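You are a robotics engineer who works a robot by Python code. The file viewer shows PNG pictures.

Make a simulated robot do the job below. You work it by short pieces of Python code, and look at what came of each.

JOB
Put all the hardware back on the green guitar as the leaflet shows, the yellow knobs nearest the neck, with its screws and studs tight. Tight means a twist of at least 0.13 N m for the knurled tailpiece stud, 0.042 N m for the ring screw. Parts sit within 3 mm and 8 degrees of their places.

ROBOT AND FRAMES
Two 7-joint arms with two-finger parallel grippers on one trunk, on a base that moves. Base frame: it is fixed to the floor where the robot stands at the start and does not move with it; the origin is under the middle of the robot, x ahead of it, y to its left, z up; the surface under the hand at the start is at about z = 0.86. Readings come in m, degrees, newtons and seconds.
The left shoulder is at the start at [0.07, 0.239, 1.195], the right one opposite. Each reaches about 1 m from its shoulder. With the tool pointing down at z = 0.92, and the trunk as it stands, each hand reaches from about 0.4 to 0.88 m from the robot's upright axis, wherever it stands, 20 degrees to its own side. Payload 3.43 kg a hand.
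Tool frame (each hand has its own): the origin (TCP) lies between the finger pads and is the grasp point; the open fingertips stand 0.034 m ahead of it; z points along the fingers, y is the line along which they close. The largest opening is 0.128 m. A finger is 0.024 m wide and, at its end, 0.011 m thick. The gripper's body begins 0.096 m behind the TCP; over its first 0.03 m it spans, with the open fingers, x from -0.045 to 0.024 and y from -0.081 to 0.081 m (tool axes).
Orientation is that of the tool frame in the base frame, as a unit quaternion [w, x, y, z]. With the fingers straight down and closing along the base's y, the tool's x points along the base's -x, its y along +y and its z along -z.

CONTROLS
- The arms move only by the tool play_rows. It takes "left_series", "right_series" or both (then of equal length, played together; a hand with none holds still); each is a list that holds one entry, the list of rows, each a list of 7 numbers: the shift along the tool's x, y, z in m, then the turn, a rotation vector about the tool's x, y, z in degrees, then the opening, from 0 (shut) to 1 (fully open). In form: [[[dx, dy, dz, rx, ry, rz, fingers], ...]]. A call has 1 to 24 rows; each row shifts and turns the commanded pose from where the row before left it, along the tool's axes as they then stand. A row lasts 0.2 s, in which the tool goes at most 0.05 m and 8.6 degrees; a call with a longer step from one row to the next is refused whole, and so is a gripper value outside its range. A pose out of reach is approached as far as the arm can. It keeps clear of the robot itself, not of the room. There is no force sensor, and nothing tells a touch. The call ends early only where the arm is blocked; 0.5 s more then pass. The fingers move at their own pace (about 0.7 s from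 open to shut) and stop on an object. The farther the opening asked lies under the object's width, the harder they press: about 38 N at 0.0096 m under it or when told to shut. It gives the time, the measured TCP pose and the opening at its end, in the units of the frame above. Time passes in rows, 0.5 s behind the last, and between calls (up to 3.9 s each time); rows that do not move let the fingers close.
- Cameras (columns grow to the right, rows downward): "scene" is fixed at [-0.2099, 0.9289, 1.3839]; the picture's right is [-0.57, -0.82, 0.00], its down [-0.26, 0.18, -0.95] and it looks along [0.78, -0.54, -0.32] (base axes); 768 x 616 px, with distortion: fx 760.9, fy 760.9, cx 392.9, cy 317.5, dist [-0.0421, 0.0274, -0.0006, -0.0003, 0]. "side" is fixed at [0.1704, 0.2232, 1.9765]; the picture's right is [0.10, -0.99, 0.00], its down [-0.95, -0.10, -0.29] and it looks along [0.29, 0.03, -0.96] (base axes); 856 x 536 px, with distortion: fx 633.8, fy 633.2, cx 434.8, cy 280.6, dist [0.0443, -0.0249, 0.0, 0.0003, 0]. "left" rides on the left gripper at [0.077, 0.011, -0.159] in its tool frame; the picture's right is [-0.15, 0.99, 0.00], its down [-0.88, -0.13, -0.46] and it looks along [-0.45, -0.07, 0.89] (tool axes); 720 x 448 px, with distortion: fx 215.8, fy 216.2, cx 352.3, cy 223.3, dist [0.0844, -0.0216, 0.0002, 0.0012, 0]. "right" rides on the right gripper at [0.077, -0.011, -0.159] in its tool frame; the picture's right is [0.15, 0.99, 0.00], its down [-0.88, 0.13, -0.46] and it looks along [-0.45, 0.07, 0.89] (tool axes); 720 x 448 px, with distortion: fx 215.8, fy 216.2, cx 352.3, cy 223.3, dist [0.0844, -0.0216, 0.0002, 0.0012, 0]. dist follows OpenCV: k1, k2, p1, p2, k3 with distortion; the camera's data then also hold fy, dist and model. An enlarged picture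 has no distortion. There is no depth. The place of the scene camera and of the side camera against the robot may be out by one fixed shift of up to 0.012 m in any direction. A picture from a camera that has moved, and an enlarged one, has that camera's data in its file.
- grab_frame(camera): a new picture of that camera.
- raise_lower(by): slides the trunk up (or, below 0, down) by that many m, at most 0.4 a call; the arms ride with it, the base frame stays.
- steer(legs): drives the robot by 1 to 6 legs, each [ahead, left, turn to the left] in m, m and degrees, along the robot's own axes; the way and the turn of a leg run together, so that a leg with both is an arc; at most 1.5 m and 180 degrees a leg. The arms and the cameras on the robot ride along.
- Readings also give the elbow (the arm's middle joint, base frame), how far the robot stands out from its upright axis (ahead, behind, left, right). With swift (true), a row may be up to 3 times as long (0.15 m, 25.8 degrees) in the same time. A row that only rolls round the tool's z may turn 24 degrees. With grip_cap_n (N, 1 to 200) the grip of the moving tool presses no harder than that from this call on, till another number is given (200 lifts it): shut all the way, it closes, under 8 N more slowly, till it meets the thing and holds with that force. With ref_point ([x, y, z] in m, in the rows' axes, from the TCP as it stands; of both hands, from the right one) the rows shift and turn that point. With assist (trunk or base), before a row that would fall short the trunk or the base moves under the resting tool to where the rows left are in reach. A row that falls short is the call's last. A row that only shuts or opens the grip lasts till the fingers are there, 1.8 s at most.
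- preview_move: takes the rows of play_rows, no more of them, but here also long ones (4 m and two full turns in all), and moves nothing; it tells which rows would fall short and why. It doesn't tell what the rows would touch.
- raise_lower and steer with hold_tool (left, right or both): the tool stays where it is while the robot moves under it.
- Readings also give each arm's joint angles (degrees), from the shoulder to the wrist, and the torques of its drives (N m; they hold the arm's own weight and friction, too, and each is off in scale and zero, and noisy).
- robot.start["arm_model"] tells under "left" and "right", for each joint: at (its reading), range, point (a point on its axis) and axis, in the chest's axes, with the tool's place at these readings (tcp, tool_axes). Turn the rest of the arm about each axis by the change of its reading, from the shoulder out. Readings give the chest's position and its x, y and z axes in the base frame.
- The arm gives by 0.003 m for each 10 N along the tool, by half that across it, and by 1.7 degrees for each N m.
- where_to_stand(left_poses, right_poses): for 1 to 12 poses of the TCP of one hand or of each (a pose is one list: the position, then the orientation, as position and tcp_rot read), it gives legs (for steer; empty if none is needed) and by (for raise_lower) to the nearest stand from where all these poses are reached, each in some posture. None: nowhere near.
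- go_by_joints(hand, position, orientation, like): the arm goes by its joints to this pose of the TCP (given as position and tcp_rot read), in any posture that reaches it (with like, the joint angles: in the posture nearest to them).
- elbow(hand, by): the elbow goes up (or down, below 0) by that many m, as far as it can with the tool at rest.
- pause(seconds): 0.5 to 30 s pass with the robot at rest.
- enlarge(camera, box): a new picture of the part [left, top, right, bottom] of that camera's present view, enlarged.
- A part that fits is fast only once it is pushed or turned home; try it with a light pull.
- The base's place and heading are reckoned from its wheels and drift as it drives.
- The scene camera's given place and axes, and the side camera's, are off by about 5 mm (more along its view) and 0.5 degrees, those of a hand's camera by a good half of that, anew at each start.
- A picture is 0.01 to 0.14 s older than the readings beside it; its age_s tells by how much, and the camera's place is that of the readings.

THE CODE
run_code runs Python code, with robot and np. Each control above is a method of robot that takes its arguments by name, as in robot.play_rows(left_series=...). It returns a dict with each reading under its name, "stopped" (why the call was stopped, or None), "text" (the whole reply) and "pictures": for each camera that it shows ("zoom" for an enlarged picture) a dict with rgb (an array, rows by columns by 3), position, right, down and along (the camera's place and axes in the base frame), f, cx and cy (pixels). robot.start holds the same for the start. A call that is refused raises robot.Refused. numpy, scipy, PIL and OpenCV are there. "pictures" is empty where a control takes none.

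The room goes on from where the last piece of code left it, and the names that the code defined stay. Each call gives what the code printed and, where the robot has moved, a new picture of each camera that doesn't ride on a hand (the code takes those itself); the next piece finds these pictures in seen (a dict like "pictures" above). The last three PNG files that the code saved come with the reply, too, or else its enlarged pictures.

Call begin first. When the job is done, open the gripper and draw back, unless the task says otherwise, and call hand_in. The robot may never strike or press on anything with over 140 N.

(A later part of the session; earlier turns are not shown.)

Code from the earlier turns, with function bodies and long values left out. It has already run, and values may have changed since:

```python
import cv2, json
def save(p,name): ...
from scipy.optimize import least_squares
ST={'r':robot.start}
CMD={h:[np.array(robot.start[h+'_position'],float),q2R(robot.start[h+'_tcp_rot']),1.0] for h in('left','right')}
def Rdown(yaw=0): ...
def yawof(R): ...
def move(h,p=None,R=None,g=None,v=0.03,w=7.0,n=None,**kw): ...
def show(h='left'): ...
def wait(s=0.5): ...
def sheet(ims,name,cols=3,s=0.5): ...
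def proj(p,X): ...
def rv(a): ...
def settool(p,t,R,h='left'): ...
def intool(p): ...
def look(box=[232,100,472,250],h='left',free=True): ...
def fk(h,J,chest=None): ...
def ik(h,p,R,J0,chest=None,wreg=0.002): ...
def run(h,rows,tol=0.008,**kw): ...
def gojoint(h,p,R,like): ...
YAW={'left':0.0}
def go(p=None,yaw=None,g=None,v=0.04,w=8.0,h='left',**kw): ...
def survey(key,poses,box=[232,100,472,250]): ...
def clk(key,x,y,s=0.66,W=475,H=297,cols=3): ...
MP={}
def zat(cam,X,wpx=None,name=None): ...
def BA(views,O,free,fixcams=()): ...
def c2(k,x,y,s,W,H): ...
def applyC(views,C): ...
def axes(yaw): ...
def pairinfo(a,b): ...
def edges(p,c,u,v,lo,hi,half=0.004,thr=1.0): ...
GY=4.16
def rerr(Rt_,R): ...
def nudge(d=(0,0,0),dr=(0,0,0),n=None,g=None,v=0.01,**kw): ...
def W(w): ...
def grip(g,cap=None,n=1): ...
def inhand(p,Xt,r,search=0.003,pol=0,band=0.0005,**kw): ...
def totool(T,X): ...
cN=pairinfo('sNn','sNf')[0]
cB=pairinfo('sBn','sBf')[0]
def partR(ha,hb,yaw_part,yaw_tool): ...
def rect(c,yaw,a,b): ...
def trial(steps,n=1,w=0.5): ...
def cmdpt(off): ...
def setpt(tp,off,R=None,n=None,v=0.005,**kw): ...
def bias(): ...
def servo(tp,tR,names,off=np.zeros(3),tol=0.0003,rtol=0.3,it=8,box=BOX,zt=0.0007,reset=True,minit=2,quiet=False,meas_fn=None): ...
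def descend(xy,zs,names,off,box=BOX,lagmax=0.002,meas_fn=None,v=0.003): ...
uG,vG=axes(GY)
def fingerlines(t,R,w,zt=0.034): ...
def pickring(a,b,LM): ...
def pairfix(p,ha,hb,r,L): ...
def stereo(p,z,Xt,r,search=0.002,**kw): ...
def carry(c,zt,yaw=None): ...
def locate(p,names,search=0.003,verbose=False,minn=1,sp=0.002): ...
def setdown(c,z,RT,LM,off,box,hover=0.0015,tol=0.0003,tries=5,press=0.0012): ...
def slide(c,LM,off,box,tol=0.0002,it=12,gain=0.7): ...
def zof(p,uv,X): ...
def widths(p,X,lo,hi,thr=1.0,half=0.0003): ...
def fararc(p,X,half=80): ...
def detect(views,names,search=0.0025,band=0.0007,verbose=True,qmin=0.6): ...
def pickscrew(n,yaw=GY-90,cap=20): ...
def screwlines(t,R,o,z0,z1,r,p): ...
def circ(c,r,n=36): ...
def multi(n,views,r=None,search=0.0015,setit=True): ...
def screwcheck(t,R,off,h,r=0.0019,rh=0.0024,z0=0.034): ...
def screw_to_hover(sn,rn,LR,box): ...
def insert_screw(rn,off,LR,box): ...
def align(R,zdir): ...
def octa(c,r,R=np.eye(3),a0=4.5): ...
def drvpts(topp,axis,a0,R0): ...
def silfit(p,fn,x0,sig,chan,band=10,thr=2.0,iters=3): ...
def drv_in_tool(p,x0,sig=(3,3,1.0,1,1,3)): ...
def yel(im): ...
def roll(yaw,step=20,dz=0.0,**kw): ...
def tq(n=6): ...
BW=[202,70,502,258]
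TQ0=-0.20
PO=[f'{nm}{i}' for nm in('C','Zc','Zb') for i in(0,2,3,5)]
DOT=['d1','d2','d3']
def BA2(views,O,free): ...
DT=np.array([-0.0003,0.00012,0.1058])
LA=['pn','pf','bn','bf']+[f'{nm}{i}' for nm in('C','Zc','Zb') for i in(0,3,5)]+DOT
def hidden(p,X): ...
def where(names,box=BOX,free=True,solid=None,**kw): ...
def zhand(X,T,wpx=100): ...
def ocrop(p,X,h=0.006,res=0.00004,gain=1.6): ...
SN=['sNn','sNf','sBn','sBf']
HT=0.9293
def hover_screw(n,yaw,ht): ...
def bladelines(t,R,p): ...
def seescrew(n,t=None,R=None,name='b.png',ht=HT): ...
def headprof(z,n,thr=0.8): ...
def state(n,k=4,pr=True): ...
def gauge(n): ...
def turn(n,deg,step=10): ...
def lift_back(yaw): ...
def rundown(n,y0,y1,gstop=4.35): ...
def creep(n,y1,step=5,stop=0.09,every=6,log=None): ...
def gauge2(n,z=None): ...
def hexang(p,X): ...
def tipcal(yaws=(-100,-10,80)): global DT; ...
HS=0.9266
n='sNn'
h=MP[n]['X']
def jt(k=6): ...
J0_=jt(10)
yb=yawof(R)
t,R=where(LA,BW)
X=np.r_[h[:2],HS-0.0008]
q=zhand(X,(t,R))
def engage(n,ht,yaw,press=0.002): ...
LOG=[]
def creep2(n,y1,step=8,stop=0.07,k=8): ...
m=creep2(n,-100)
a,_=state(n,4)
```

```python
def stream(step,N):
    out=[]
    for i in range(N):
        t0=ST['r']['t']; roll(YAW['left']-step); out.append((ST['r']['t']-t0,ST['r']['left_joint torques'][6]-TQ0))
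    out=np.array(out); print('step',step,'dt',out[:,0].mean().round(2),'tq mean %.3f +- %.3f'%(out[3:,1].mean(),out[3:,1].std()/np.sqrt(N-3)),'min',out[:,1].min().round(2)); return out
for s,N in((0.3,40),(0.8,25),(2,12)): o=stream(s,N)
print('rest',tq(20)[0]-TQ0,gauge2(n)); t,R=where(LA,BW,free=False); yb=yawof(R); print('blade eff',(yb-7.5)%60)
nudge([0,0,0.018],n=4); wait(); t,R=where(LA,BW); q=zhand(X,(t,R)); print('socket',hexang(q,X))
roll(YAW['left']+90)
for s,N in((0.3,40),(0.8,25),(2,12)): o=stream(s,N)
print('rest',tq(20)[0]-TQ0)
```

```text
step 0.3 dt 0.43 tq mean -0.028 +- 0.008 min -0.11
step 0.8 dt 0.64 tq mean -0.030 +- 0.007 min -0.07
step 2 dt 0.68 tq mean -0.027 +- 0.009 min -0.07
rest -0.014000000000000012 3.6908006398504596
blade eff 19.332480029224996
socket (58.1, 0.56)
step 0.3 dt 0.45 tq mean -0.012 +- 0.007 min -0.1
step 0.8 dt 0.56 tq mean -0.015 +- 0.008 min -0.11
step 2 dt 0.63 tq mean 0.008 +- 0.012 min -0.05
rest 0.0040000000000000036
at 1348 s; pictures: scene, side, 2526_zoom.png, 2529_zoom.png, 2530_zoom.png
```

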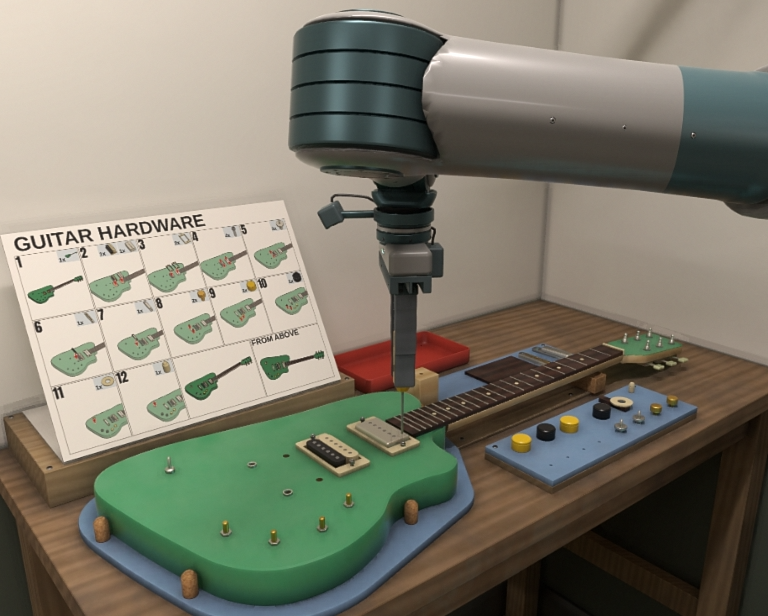

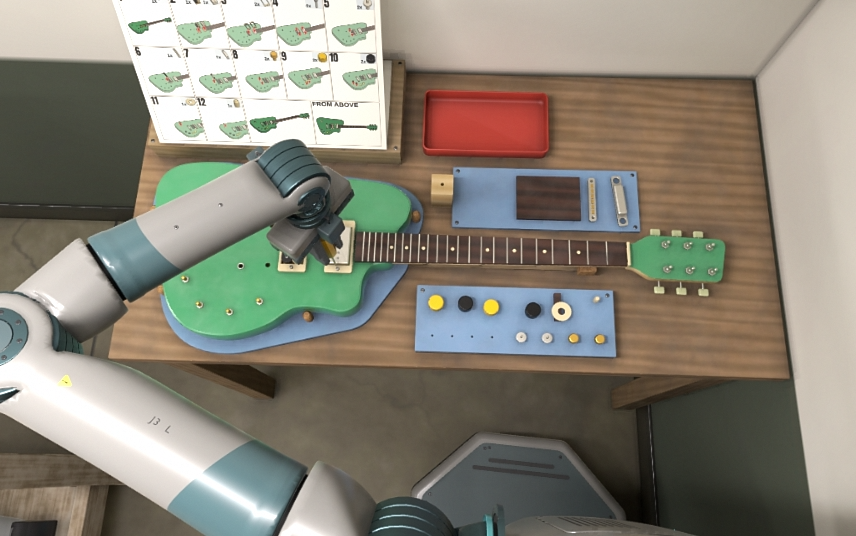

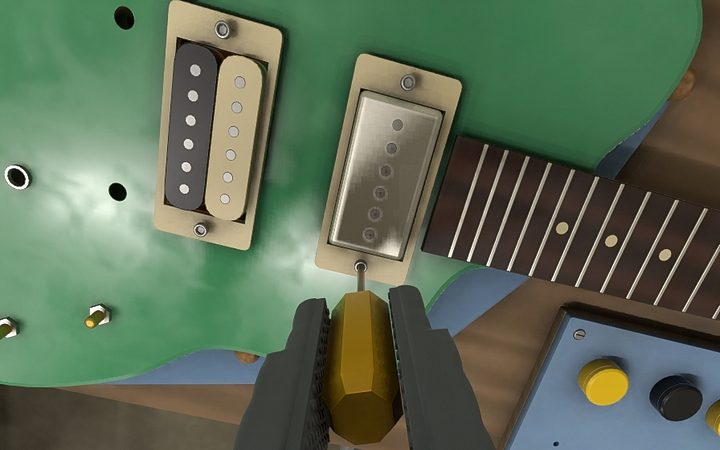

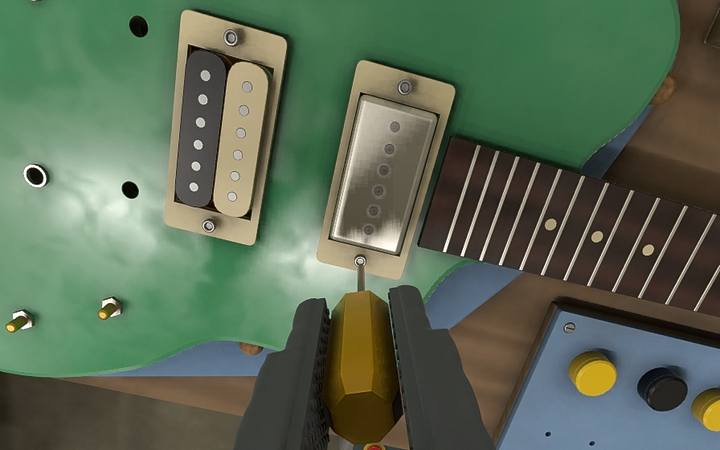

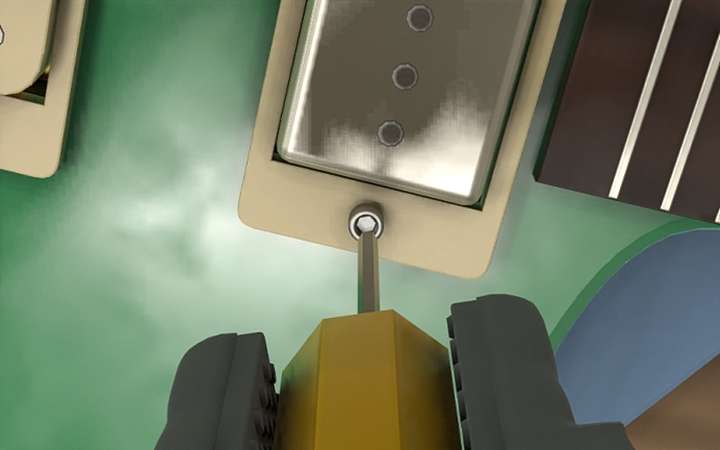

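```python
def socket(n,ht,name=None):
    """look at the socket with the blade moved aside"""
    t,R=CMD['left'][:2]; h=MP[n]['X']; p0=t.copy()
    move('left',[t[0],t[1],1.052],v=0.01); move('left',np.r_[(h-R[:,0]*0.025)[:2],1.052],v=0.02); wait()
    T=where(LA,BW); X=np.r_[h[:2],ht-0.0008]; q=zhand(X,T); a=hexang(q,X)
    if name: save(cv2.resize(ocrop(q,X,gain=1.2),None,fx=2,fy=2),name)
    return a
print(socket(n,HS,'a.png'),gauge2(n)); zat('scene',cN+[0,0,0.005],wpx=90,name='b.png');
```

```text
(0.7, 0.46) 3.711155306061535
at 1350 s; pictures: scene, side, a.png, b.png
```

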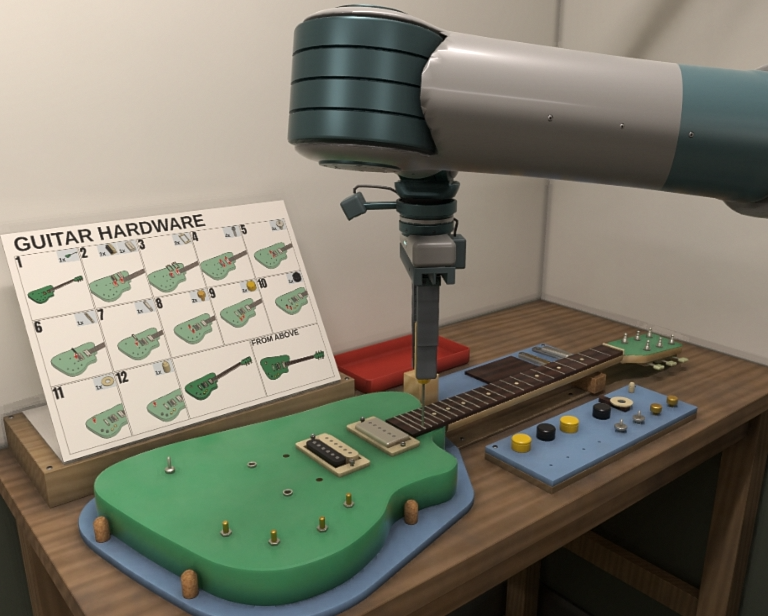

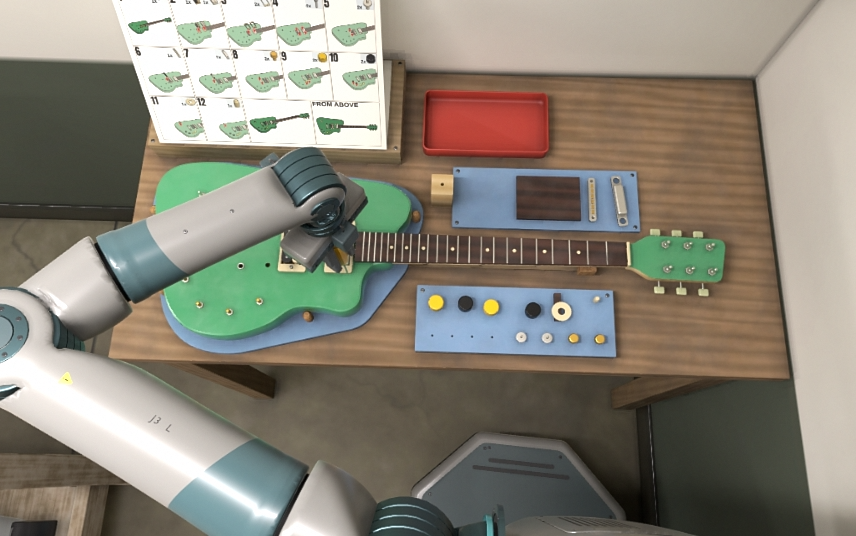

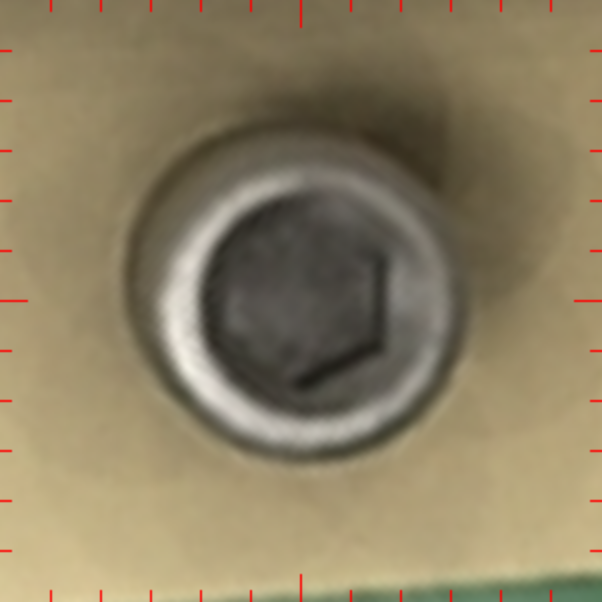

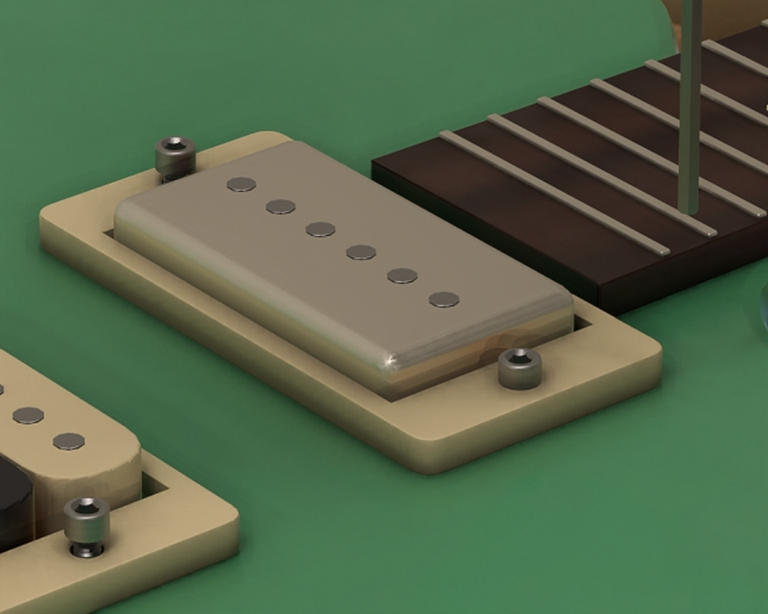

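```python
def force(J0,k=4):
    T=jt(k); return -(T[0]-J0[0])/(CMD['left'][0][0]-0.07)
def press_to(Ft,J0,maxd=0.014):
    tot=0
    for i in range(5):
        Fm=force(J0)
        if abs(Fm-Ft)<1.5: break
        d=np.clip((Ft-Fm)/2.6*1e-3,-0.004,0.004)
        if tot+d>maxd: break
        nudge([0,0,-d],v=0.002); tot+=d
    return Fm
def engage(n,ht,yaw,press=0.002):
    h=MP[n]['X']
    if np.linalg.norm((cmdpt(DT)-h)[:2])>0.004 or abs(YAW['left']-yaw)>2:
        if cmdpt(DT)[2]<0.934: nudge([0,0,0.936-cmdpt(DT)[2]])
        roll(yaw); setpt([h[0],h[1],cmdpt(DT)[2]],DT,v=0.02); setpt([h[0],h[1],ht+0.004],DT,Rdown(yaw)); wait()
    for k in range(4):
        servo([h[0],h[1],ht+0.002],Rdown(yaw),LA,DT,box=BW,minit=3 if k==0 else 2,it=5,tol=0.0004,rtol=0.6,quiet=True,reset=(k==0))
        ST['J0']=jt(5)
        setpt(np.array([h[0],h[1],ht-0.0025-press])-bias(),DT,v=0.002); wait()
        for d in(0,-6,12,-18,24):
            if d: roll(YAW['left']+d,step=6); wait()
            a,_=state(n,1,False); print('   engage depth %.2f'%((ht-a[2])*1e3),'xy',((a-h)[:2]*1e3).round(2))
            if a[2]<ht-0.002: return True
            if a[2]>ht-0.0004: break
        nudge([0,0,0.006],n=2); roll(yaw); wait()
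    return False
def trial_turn(n,sock,deg,Ft,ybase=8,step=5,rate=None):
    y=(sock+7.5-ybase+30)%60-30+ybase
    assert engage(n,HS,y); Fm=press_to(Ft,ST['J0']); fs=[]
    if rate: roll(YAW['left']-deg,step=rate); fs.append(ST['r']['left_joint torques'][6]-TQ0)
    else:
        for i in range(int(round(deg/step))): roll(YAW['left']-step); fs.append(ST['r']['left_joint torques'][6]-TQ0)
    m=tq(10)[0]-TQ0; t,R=where(LA,BW,free=False); eff=(yawof(R)-7.5)%60
    print('F %.1f'%Fm,'F end %.1f'%force(ST['J0']),'first',np.round(fs,2),'rest %.3f'%m,'depth %.2f'%((HS-(t+R@DT)[2])*1e3),'g %.3f'%gauge2(n),'w',ST['r']['left_gripper_width'])
    nudge([0,0,0.016],n=5); s=socket(n,HS); print('socket',sock,'->',s,'blade eff %.1f'%eff,'g %.3f'%gauge2(n)); return s[0]
sk=trial_turn(n,0.7,25,15)
```

```text
servo 2 e [ 0.18 -0.3   0.44] rot [ 0.34  0.28 -0.22] b [ 0.37 -0.57  2.62] 13 0.23
   engage depth 2.86 xy [ 0.   -0.04]
t: 1364.8
left_position: [0.4843, 0.4235, 1.0295]
left_tcp_rot: [0.001, -0.074, 0.997, -0.001]
left_gripper_width: 0.0228
left_joint angles: [109.5, 71.0, -121.6, 118.9, 89.0, -75.3, 54.8]
left_joint torques: [7.94, -6.35, 5.77, -0.36, 0.15, 0.79, -0.13]
left_elbow: [0.231, 0.6369, 1.3511]
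right_position: [0.5893, -0.0248, 1.6528]
right_tcp_rot: [0.298, 0.0, 0.955, 0.0]
right_gripper_width: 0.1278
right_joint angles: [144.0, 9.0, -88.7, 61.8, -75.0, 102.6, -125.4]
right_joint torques: [15.6, 2.25, 4.17, -5.18, -0.57, -0.27, -0.23]
right_elbow: [0.3211, -0.2731, 1.6581]
left joints allow a turn about the tool's z of: [220.0, -110.0]
trunk travel left (down, up): [-0.794, 0.146]
robot x, y, heading: [0.0019, 0.0017, 0.2]
stands out: [0.619, 0.299, 0.718, 0.347]
chest position: [0.0027, 0.0014, 1.3117]
chest axes: [[1.0, 0.0001, -0.002], [-0.0001, 1.0, -0.0009], [0.002, 0.0009, 1.0]]
Traceback (most recent call last):
  File "code84", line 11, in press_to
    nudge([0,0,-d],v=0.002); tot+=d
    ~~~~~^^^^^^^^^^^^^^^^^^
  File "code26", line 23, in nudge
    return move('left',CMD['left'][0]+np.array(d),rv(np.radians(dr))@CMD['left'][1],g=g,n=n,v=v,**kw)
  File "code7", line 28, in move
    return run(h,mkrows(h,p,R,g,v,w,n),**kw)
  File "code15", line 13, in run
    print(r['text']); raise RuntimeError('stopped or short')
                      ^^^^^^^^^^^^^^^^^^^^^^^^^^^^^^^^^^^^^^
RuntimeError: stopped or short
at 1365 s; pictures: scene, side, 2644_zoom.png, 2648_zoom.png, 2656_zoom.png
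```

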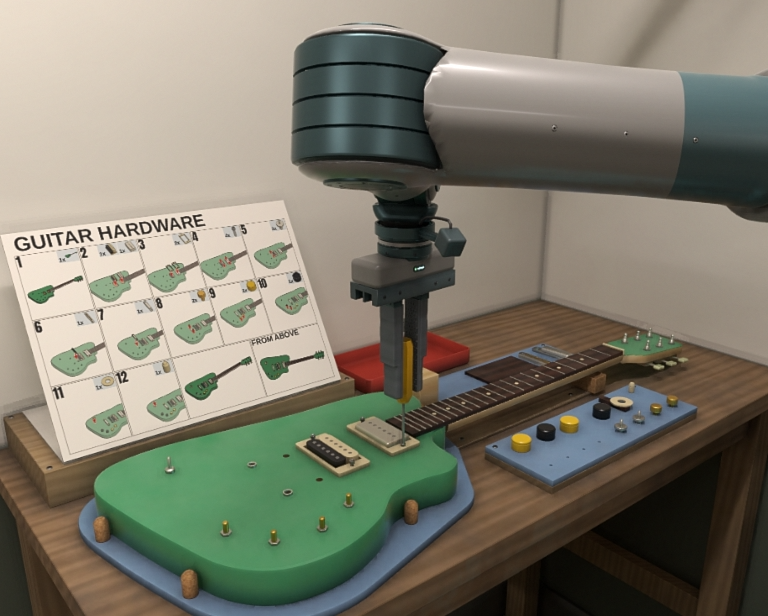

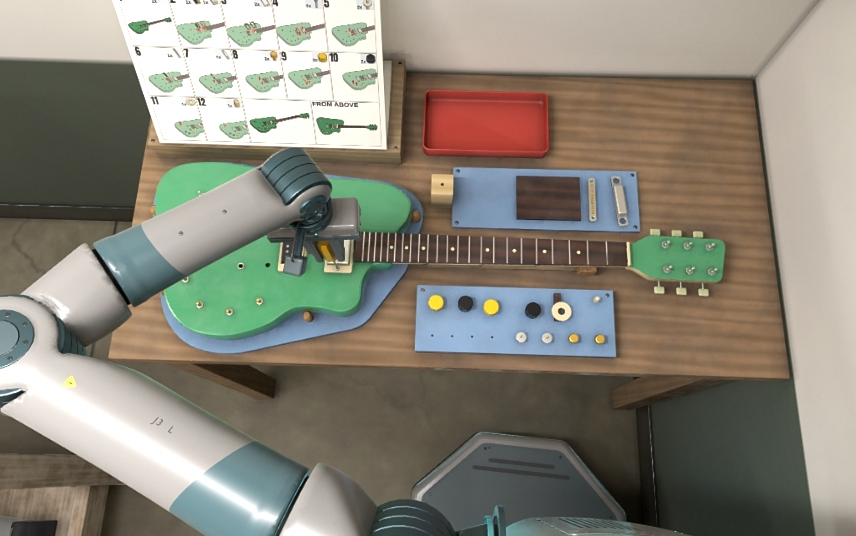

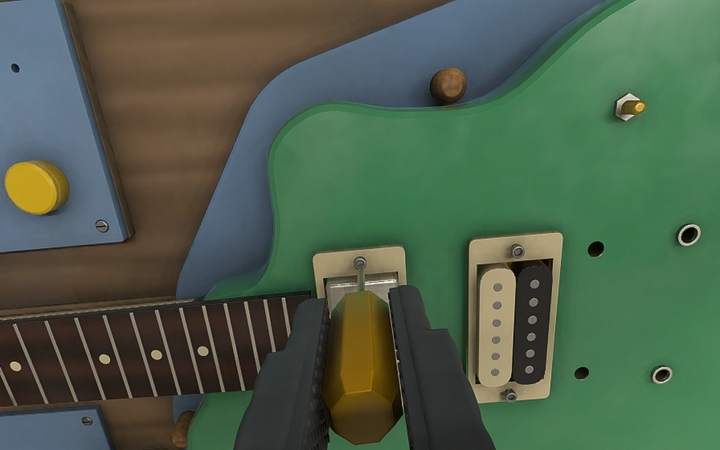

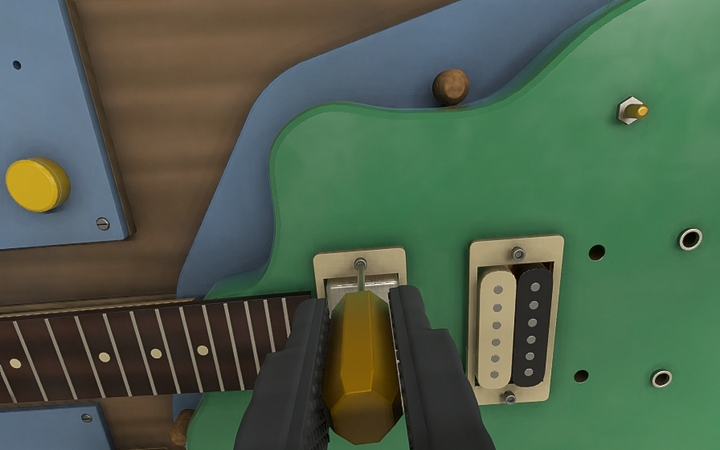

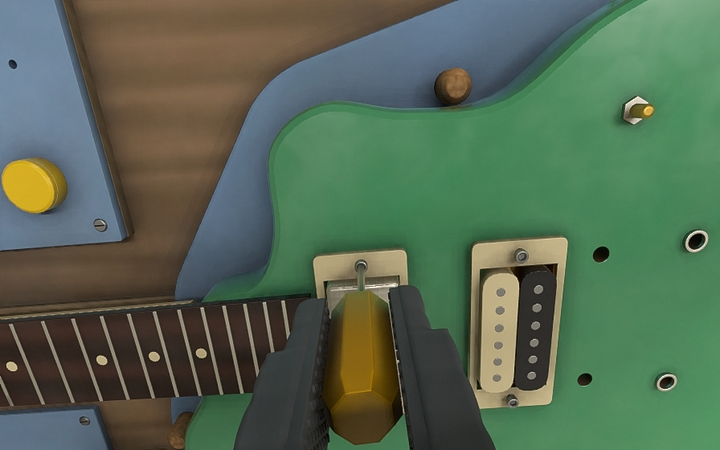

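```python
run.__defaults__=(0.014,)
print('F',force(ST['J0'],6)); fs=[]
for i in range(5): roll(YAW['left']-5); fs.append(ST['r']['left_joint torques'][6]-TQ0); print(round(fs[-1],2),round(tq(8)[0]-TQ0,3),end=' | ')
t,R=where(LA,BW,free=False); eff=(yawof(R)-7.5)%60
print('F end %.1f'%force(ST['J0']),'depth %.2f'%((HS-(t+R@DT)[2])*1e3),'g %.3f'%gauge2(n),'w',ST['r']['left_gripper_width'])
nudge([0,0,0.018],n=5); s=socket(n,HS,'a.png'); print('socket 0.7 ->',s,'blade eff %.1f'%eff,'g %.3f'%gauge2(n)); sk=s[0]
```

```text
F 11.222935201392508
-0.02 -0.008 | -0.05 -0.013 | -0.03 -0.009 | -0.07 -0.015 | -0.07 -0.006 | F end 9.7 depth 2.84 g 3.690 w 0.0228
socket 0.7 -> (50.5, 0.62) blade eff 35.7 g 3.701
at 1397 s; pictures: scene, side, a.png
```

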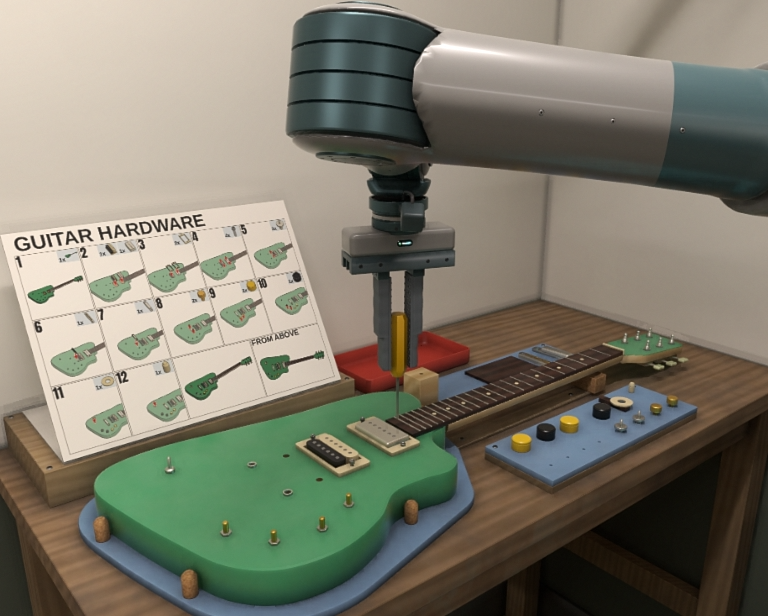

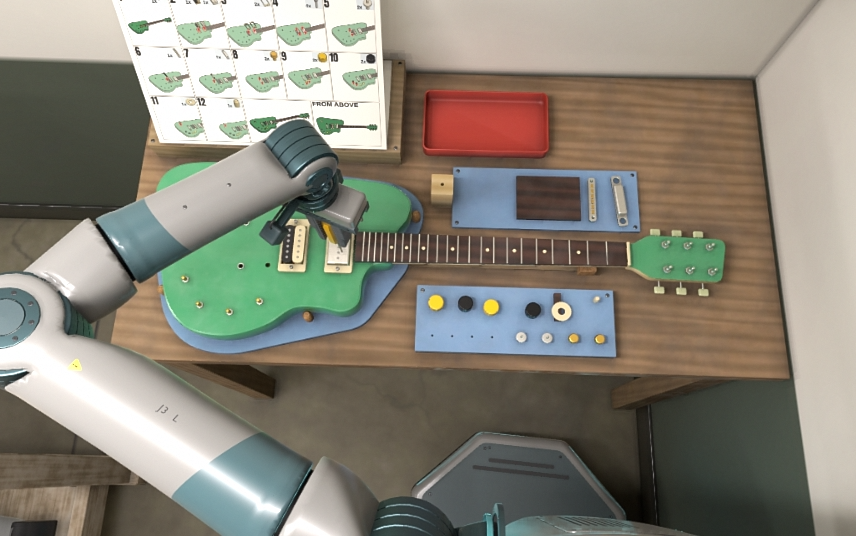

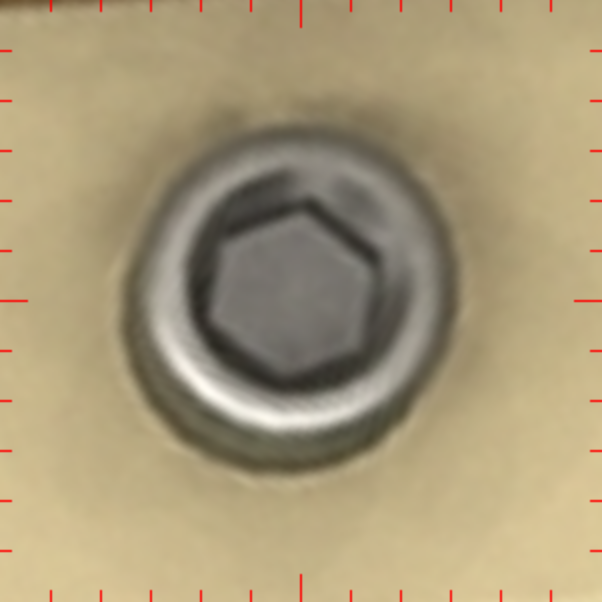

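```python
sk=trial_turn(n,sk,40,10,step=5)
sk=trial_turn(n,sk,100,10,step=10)
sk=trial_turn(n,sk,80,10,rate=20)
```

```text
servo 4 e [-0.27  0.5   0.64] rot [-0.03  0.23 -0.2 ] b [ 0.55 -0.99  2.53] 13 0.2
   engage depth 2.86 xy [ 0.12 -0.09]
F 8.8 F end 7.6 first [-0.08 -0.07 -0.04 -0.12 -0.03 -0.04 -0.05 -0.04] rest -0.026 depth 2.86 g 3.677 w 0.0228
socket 50.5 -> (35.9, 0.53) blade eff 10.6 g 3.170
  servo 4 e [-0.15  0.81 -0.11] rot [ 0.   -0.17  0.28] b [ 0.36 -1.68  2.19] 9 0.54
   engage depth 3.61 xy [-0.27  0.11]
F 8.9 F end 8.4 first [-0.07 -0.11 -0.07 -0.11 -0.06 -0.04 -0.06 -0.06 -0.04 -0.12] rest -0.025 depth 2.71 g 3.179 w 0.0228
socket 35.9 -> (17.6, 0.2) blade eff 56.2 g 3.189
  servo 1 e [-0.26 -0.06 -0.04] rot [-0.2  -0.04  0.03] b [ 1.33 -1.5   2.99] 9 0.86
  servo 4 e [ 0.23 -0.3  -0.05] rot [-0.13 -0.03  0.04] b [ 0.82 -1.06  3.34] 9 0.87
   engage depth 2.82 xy [0.01 0.24]
F 9.3 F end 7.7 first [-0.05] rest -0.038 depth 2.92 g 3.184 w 0.0228
socket 17.6 -> (7.1, 0.58) blade eff 57.3 g 3.187
at 1510 s; pictures: scene, side, 2926_zoom.png, 2927_zoom.png, 2928_zoom.png
```

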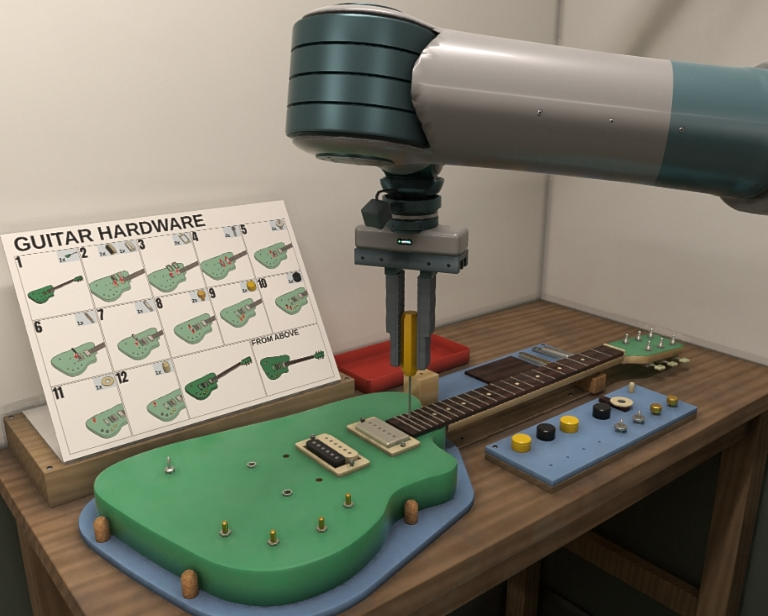

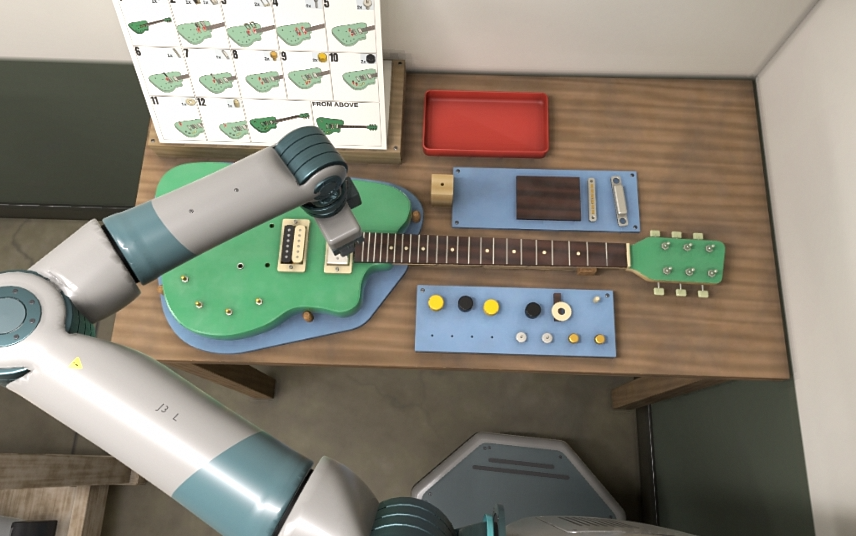

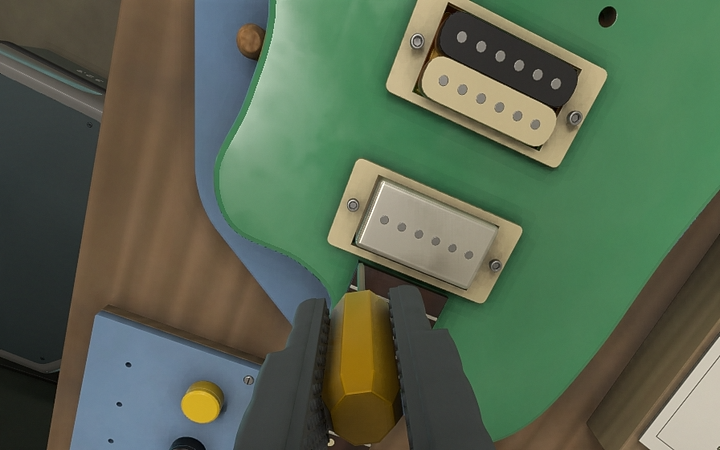

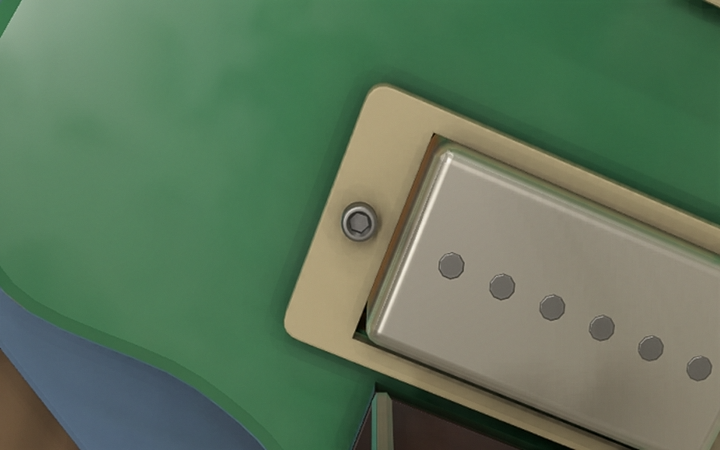

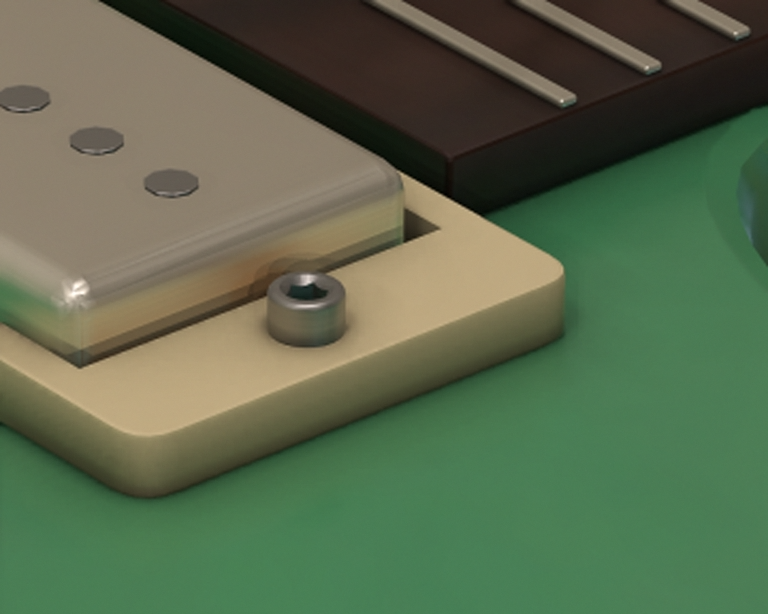

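```python
GF=['pn','pf','bn','bf']+DOT
GALL=GF+SN+PO+['k1','k2','k3','k4','sw','r1n','r1f','r2n','r2f']
def remap(feats=None,extra=()):
    global GY,uG,vG,cN,cB
    feats=feats or GF
    vs=[zat('scene',[0.51,0.57,0.917]),zat('scene',[0.53,0.34,0.92]),zat('side',[0.53,0.34,0.92]),zat('side',[0.52,0.56,0.92])]+list(extra)
    O=detect(vs,feats,search=0.002,verbose=False,qmin=0.75); c0=np.array([0.52,0.5,0.917])
    tf=lambda x,X:c0+rv(np.array([0,0,x[2]*1e-3]))@(X-c0)+np.array([x[0],x[1],0])*1e-3
    so=least_squares(lambda x:np.concatenate([proj(vs[k],tf(x,MP[m]['X']))-uv for k,m,uv,r in O]),np.zeros(3),loss='soft_l1',f_scale=0.3)
    print('guitar shift mm, mrad',so.x.round(2),'n',len(O),sorted({o[1] for o in O}),'res',np.abs(so.fun).max().round(2))
    for m in GALL: MP[m]['X']=tf(so.x,MP[m]['X'])
    GY+=np.degrees(so.x[2]*1e-3); uG,vG=axes(GY); cN=pairinfo('sNn','sNf')[0]; cB=pairinfo('sBn','sBf')[0]
    return vs
go([0.47,0.40,1.10]); go([0.45,0.28,1.10]); wait()
vs=remap()
z=zat('scene',[0.523,0.47,0.92]); zs=zat('side',[0.523,0.47,0.92])
for v in(z,zs): detect([v],PO,search=0.0015)
print(gauge2('sNn')); sheet([z,zs],'a.png',2,0.9)
```

```text
guitar shift mm, mrad [-0.42  0.44 -3.22] n 10 ['bf', 'bn', 'd1', 'd2', 'd3', 'pf', 'pn'] res 0.26
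0  C0:[ 0.1 -0.2]q0.74 C2:[-0.1 -0. ]q0.68 C3:[-0. -0.]q0.72 C5:[ 0.1 -0.1]q0.74 Zc0:[0.2 0.1]q0.74 Zc2:[ 0.6 -0.1]q0.82 Zc3:[0.2 0.1]q0.69 Zc5:[-0.1  0.3]q0.74 Zb0:[ 0.7 -0.1]q0.88 Zb2:[ 0.6 -0.1]q0.93 Zb3:[ 0.7 -0.1]q0.89 Zb5:[ 0.7 -0.1]q0.88
0  C0:[ 0.1 -0.1]q0.90 Zc3:[ 0.4 -0.1]q0.76 Zc5:[ 0.4 -0.2]q0.83 Zb3:[ 0.6 -0.1]q1.00 Zb5:[ 0.6 -0.1]q1.00
3.6435123998753656
at 1513 s; pictures: scene, side, a.png
```

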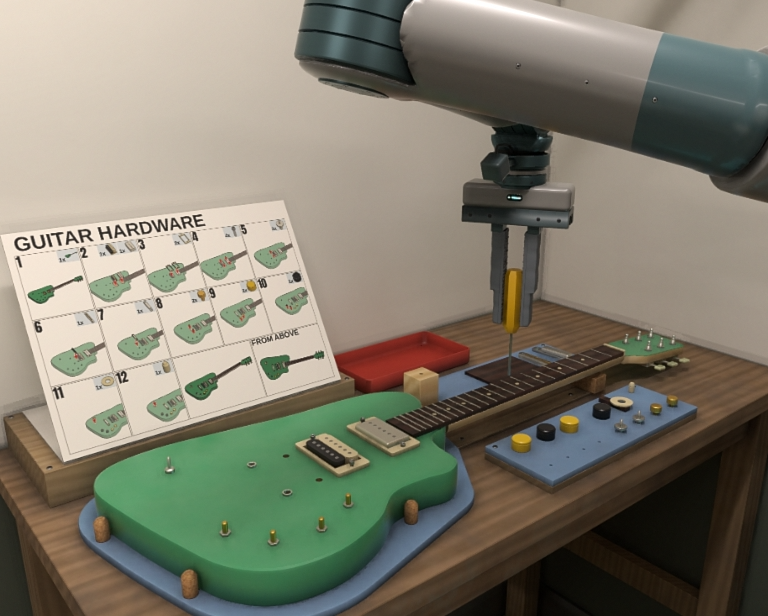

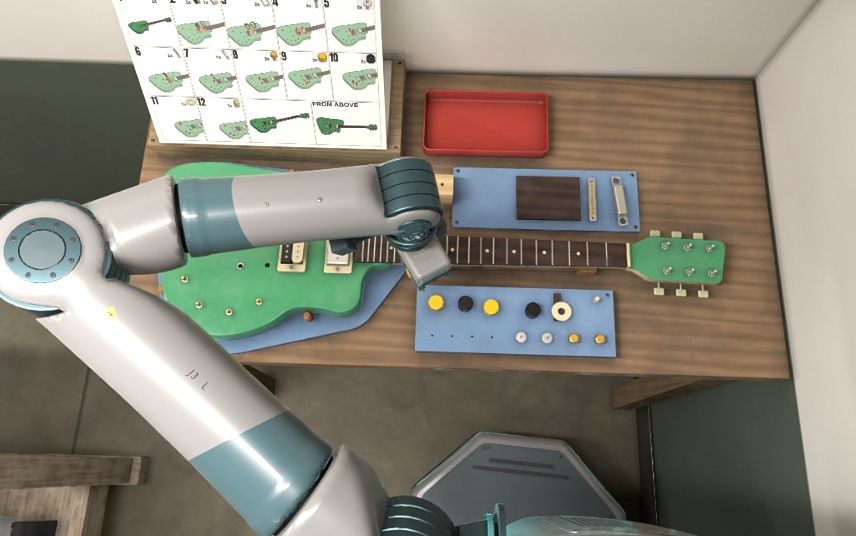

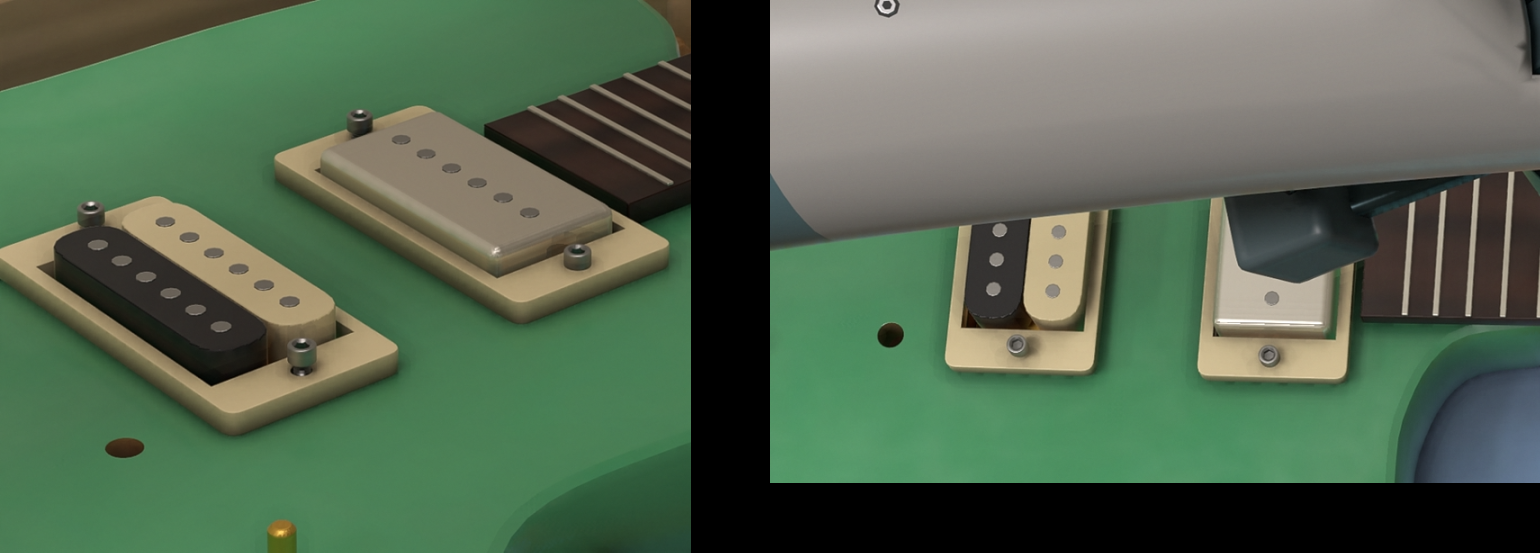

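```python
def repoles(vs):
    for grp in([m for m in PO if m[0]=='C'],[m for m in PO if m[0]=='Z']):
        O=detect(vs,grp,search=0.0015,verbose=False,qmin=0.8); c0=np.mean([MP[m]['X'] for m in grp],0)
        if len(O)<2: print('few',grp[0]); continue
        tf=lambda x,X:c0+rv(np.array([0,0,x[2]*1e-3]))@(X-c0)+np.array([x[0],x[1],0])*1e-3
        so=least_squares(lambda x:np.concatenate([proj(vs[k],tf(x,MP[m]['X']))-uv for k,m,uv,r in O]),np.zeros(3),loss='soft_l1',f_scale=0.3)
        print(grp[0],so.x.round(2),len(O),np.abs(so.fun).max().round(2))
        for m in grp: MP[m]['X']=tf(so.x,MP[m]['X'])
go([0.47,0.45,1.09]); go([0.484,0.423,1.075],GY-90); wait(); where(GF,[232,20,532,208]); pa=ST['p']; print(pa['used'],pa['resid'])
pb=look([272,80,492,217]); settool(pb,*pa['T']); repoles([pb,zs])
tipcal((-150,-60,30,120)); print(DT,ST['p']['resid'])
```

```text
['pn', 'pf'] 0.038780118938177566
C0 [ 0.12 -0.07  2.45] 5 0.08
Zc0 [ 0.55 -0.06  0.22] 11 0.63
-150 [(-1.6, 7.9), (-0.75, 3.8), (-0.45, 1.3), (1.0, 0.9), (1.8, 6.4)] (50.56, 0.09999999999999998)
-60 [(-1.55, 7.2), (-0.4, 2.7), (0.0, 1.3), (1.5, 8.2)] (59.04, -0.025000000000000022)
30 [(-2.05, 7.9), (-1.2, 3.6), (-0.9, 1.5), (0.55, 1.1), (1.3, 6.5)] (51.35, -0.3749999999999999)
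120 [(-1.75, 8.1), (-0.2, 1.1), (1.3, 7.6)] (61.559999999999995, -0.22499999999999998)
shift [ 0.2566 -0.0093] res [0.138  0.1244 0.1379 0.1256]
[0.0007 0.     0.1058] 0.19624246198179662
at 1525 s; pictures: scene, side, b.png
```

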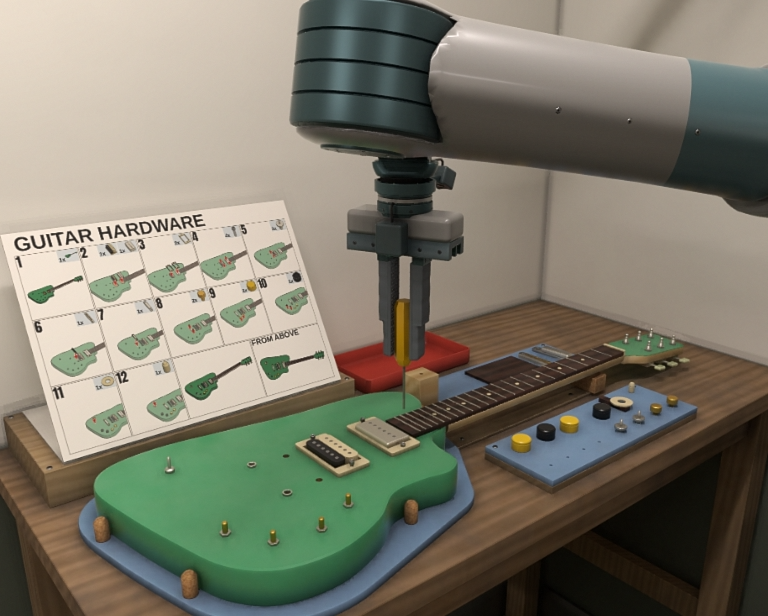

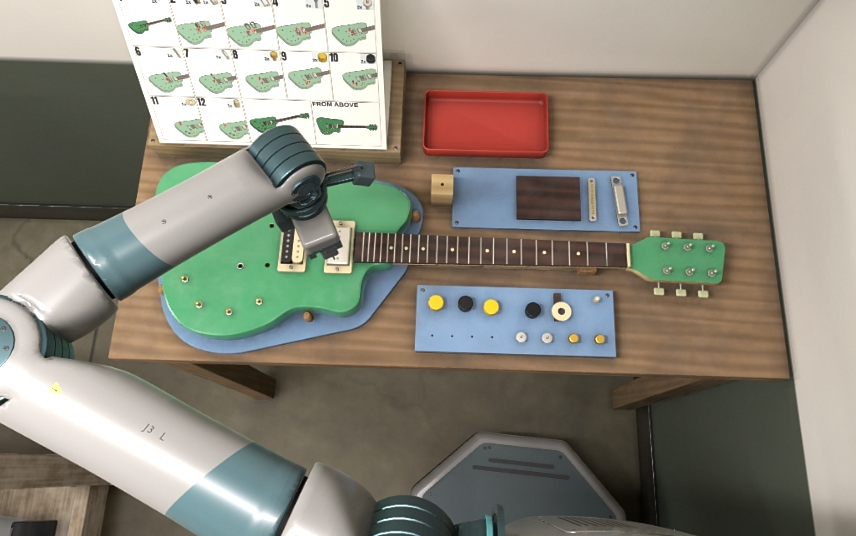

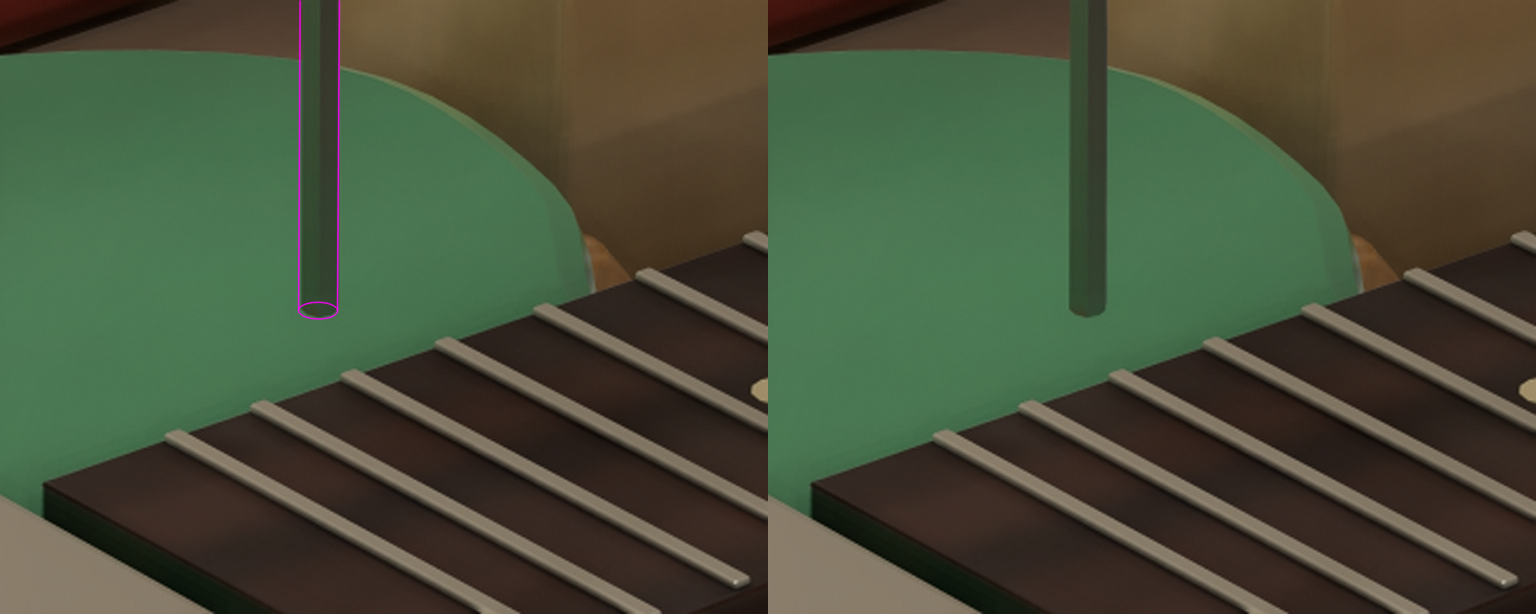

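```python
n='sNf'; h=MP[n]['X']
roll(71.7); 
go(np.r_[(h-CMD['left'][1]@DT)[:2],1.075],v=0.03); wait()
print(socket(n,HT,'a.png')); show()
z=seescrew(n,name='b.png'); print('g',gauge2(n,z))
```

```text
(3.5, 0.53)
left t 1530.5 pos [0.576  0.4512 1.0546] err mm [ 0.1543 -1.9197  2.6   ] rot err [ 0.29 -0.12 -0.27] w 0.0228 J [110.9, 62.6, -122.1, 100.6, 96.8, -75.1, 105.6]
g 6.495902225844963
at 1531 s; pictures: scene, side, a.png, b.png
```

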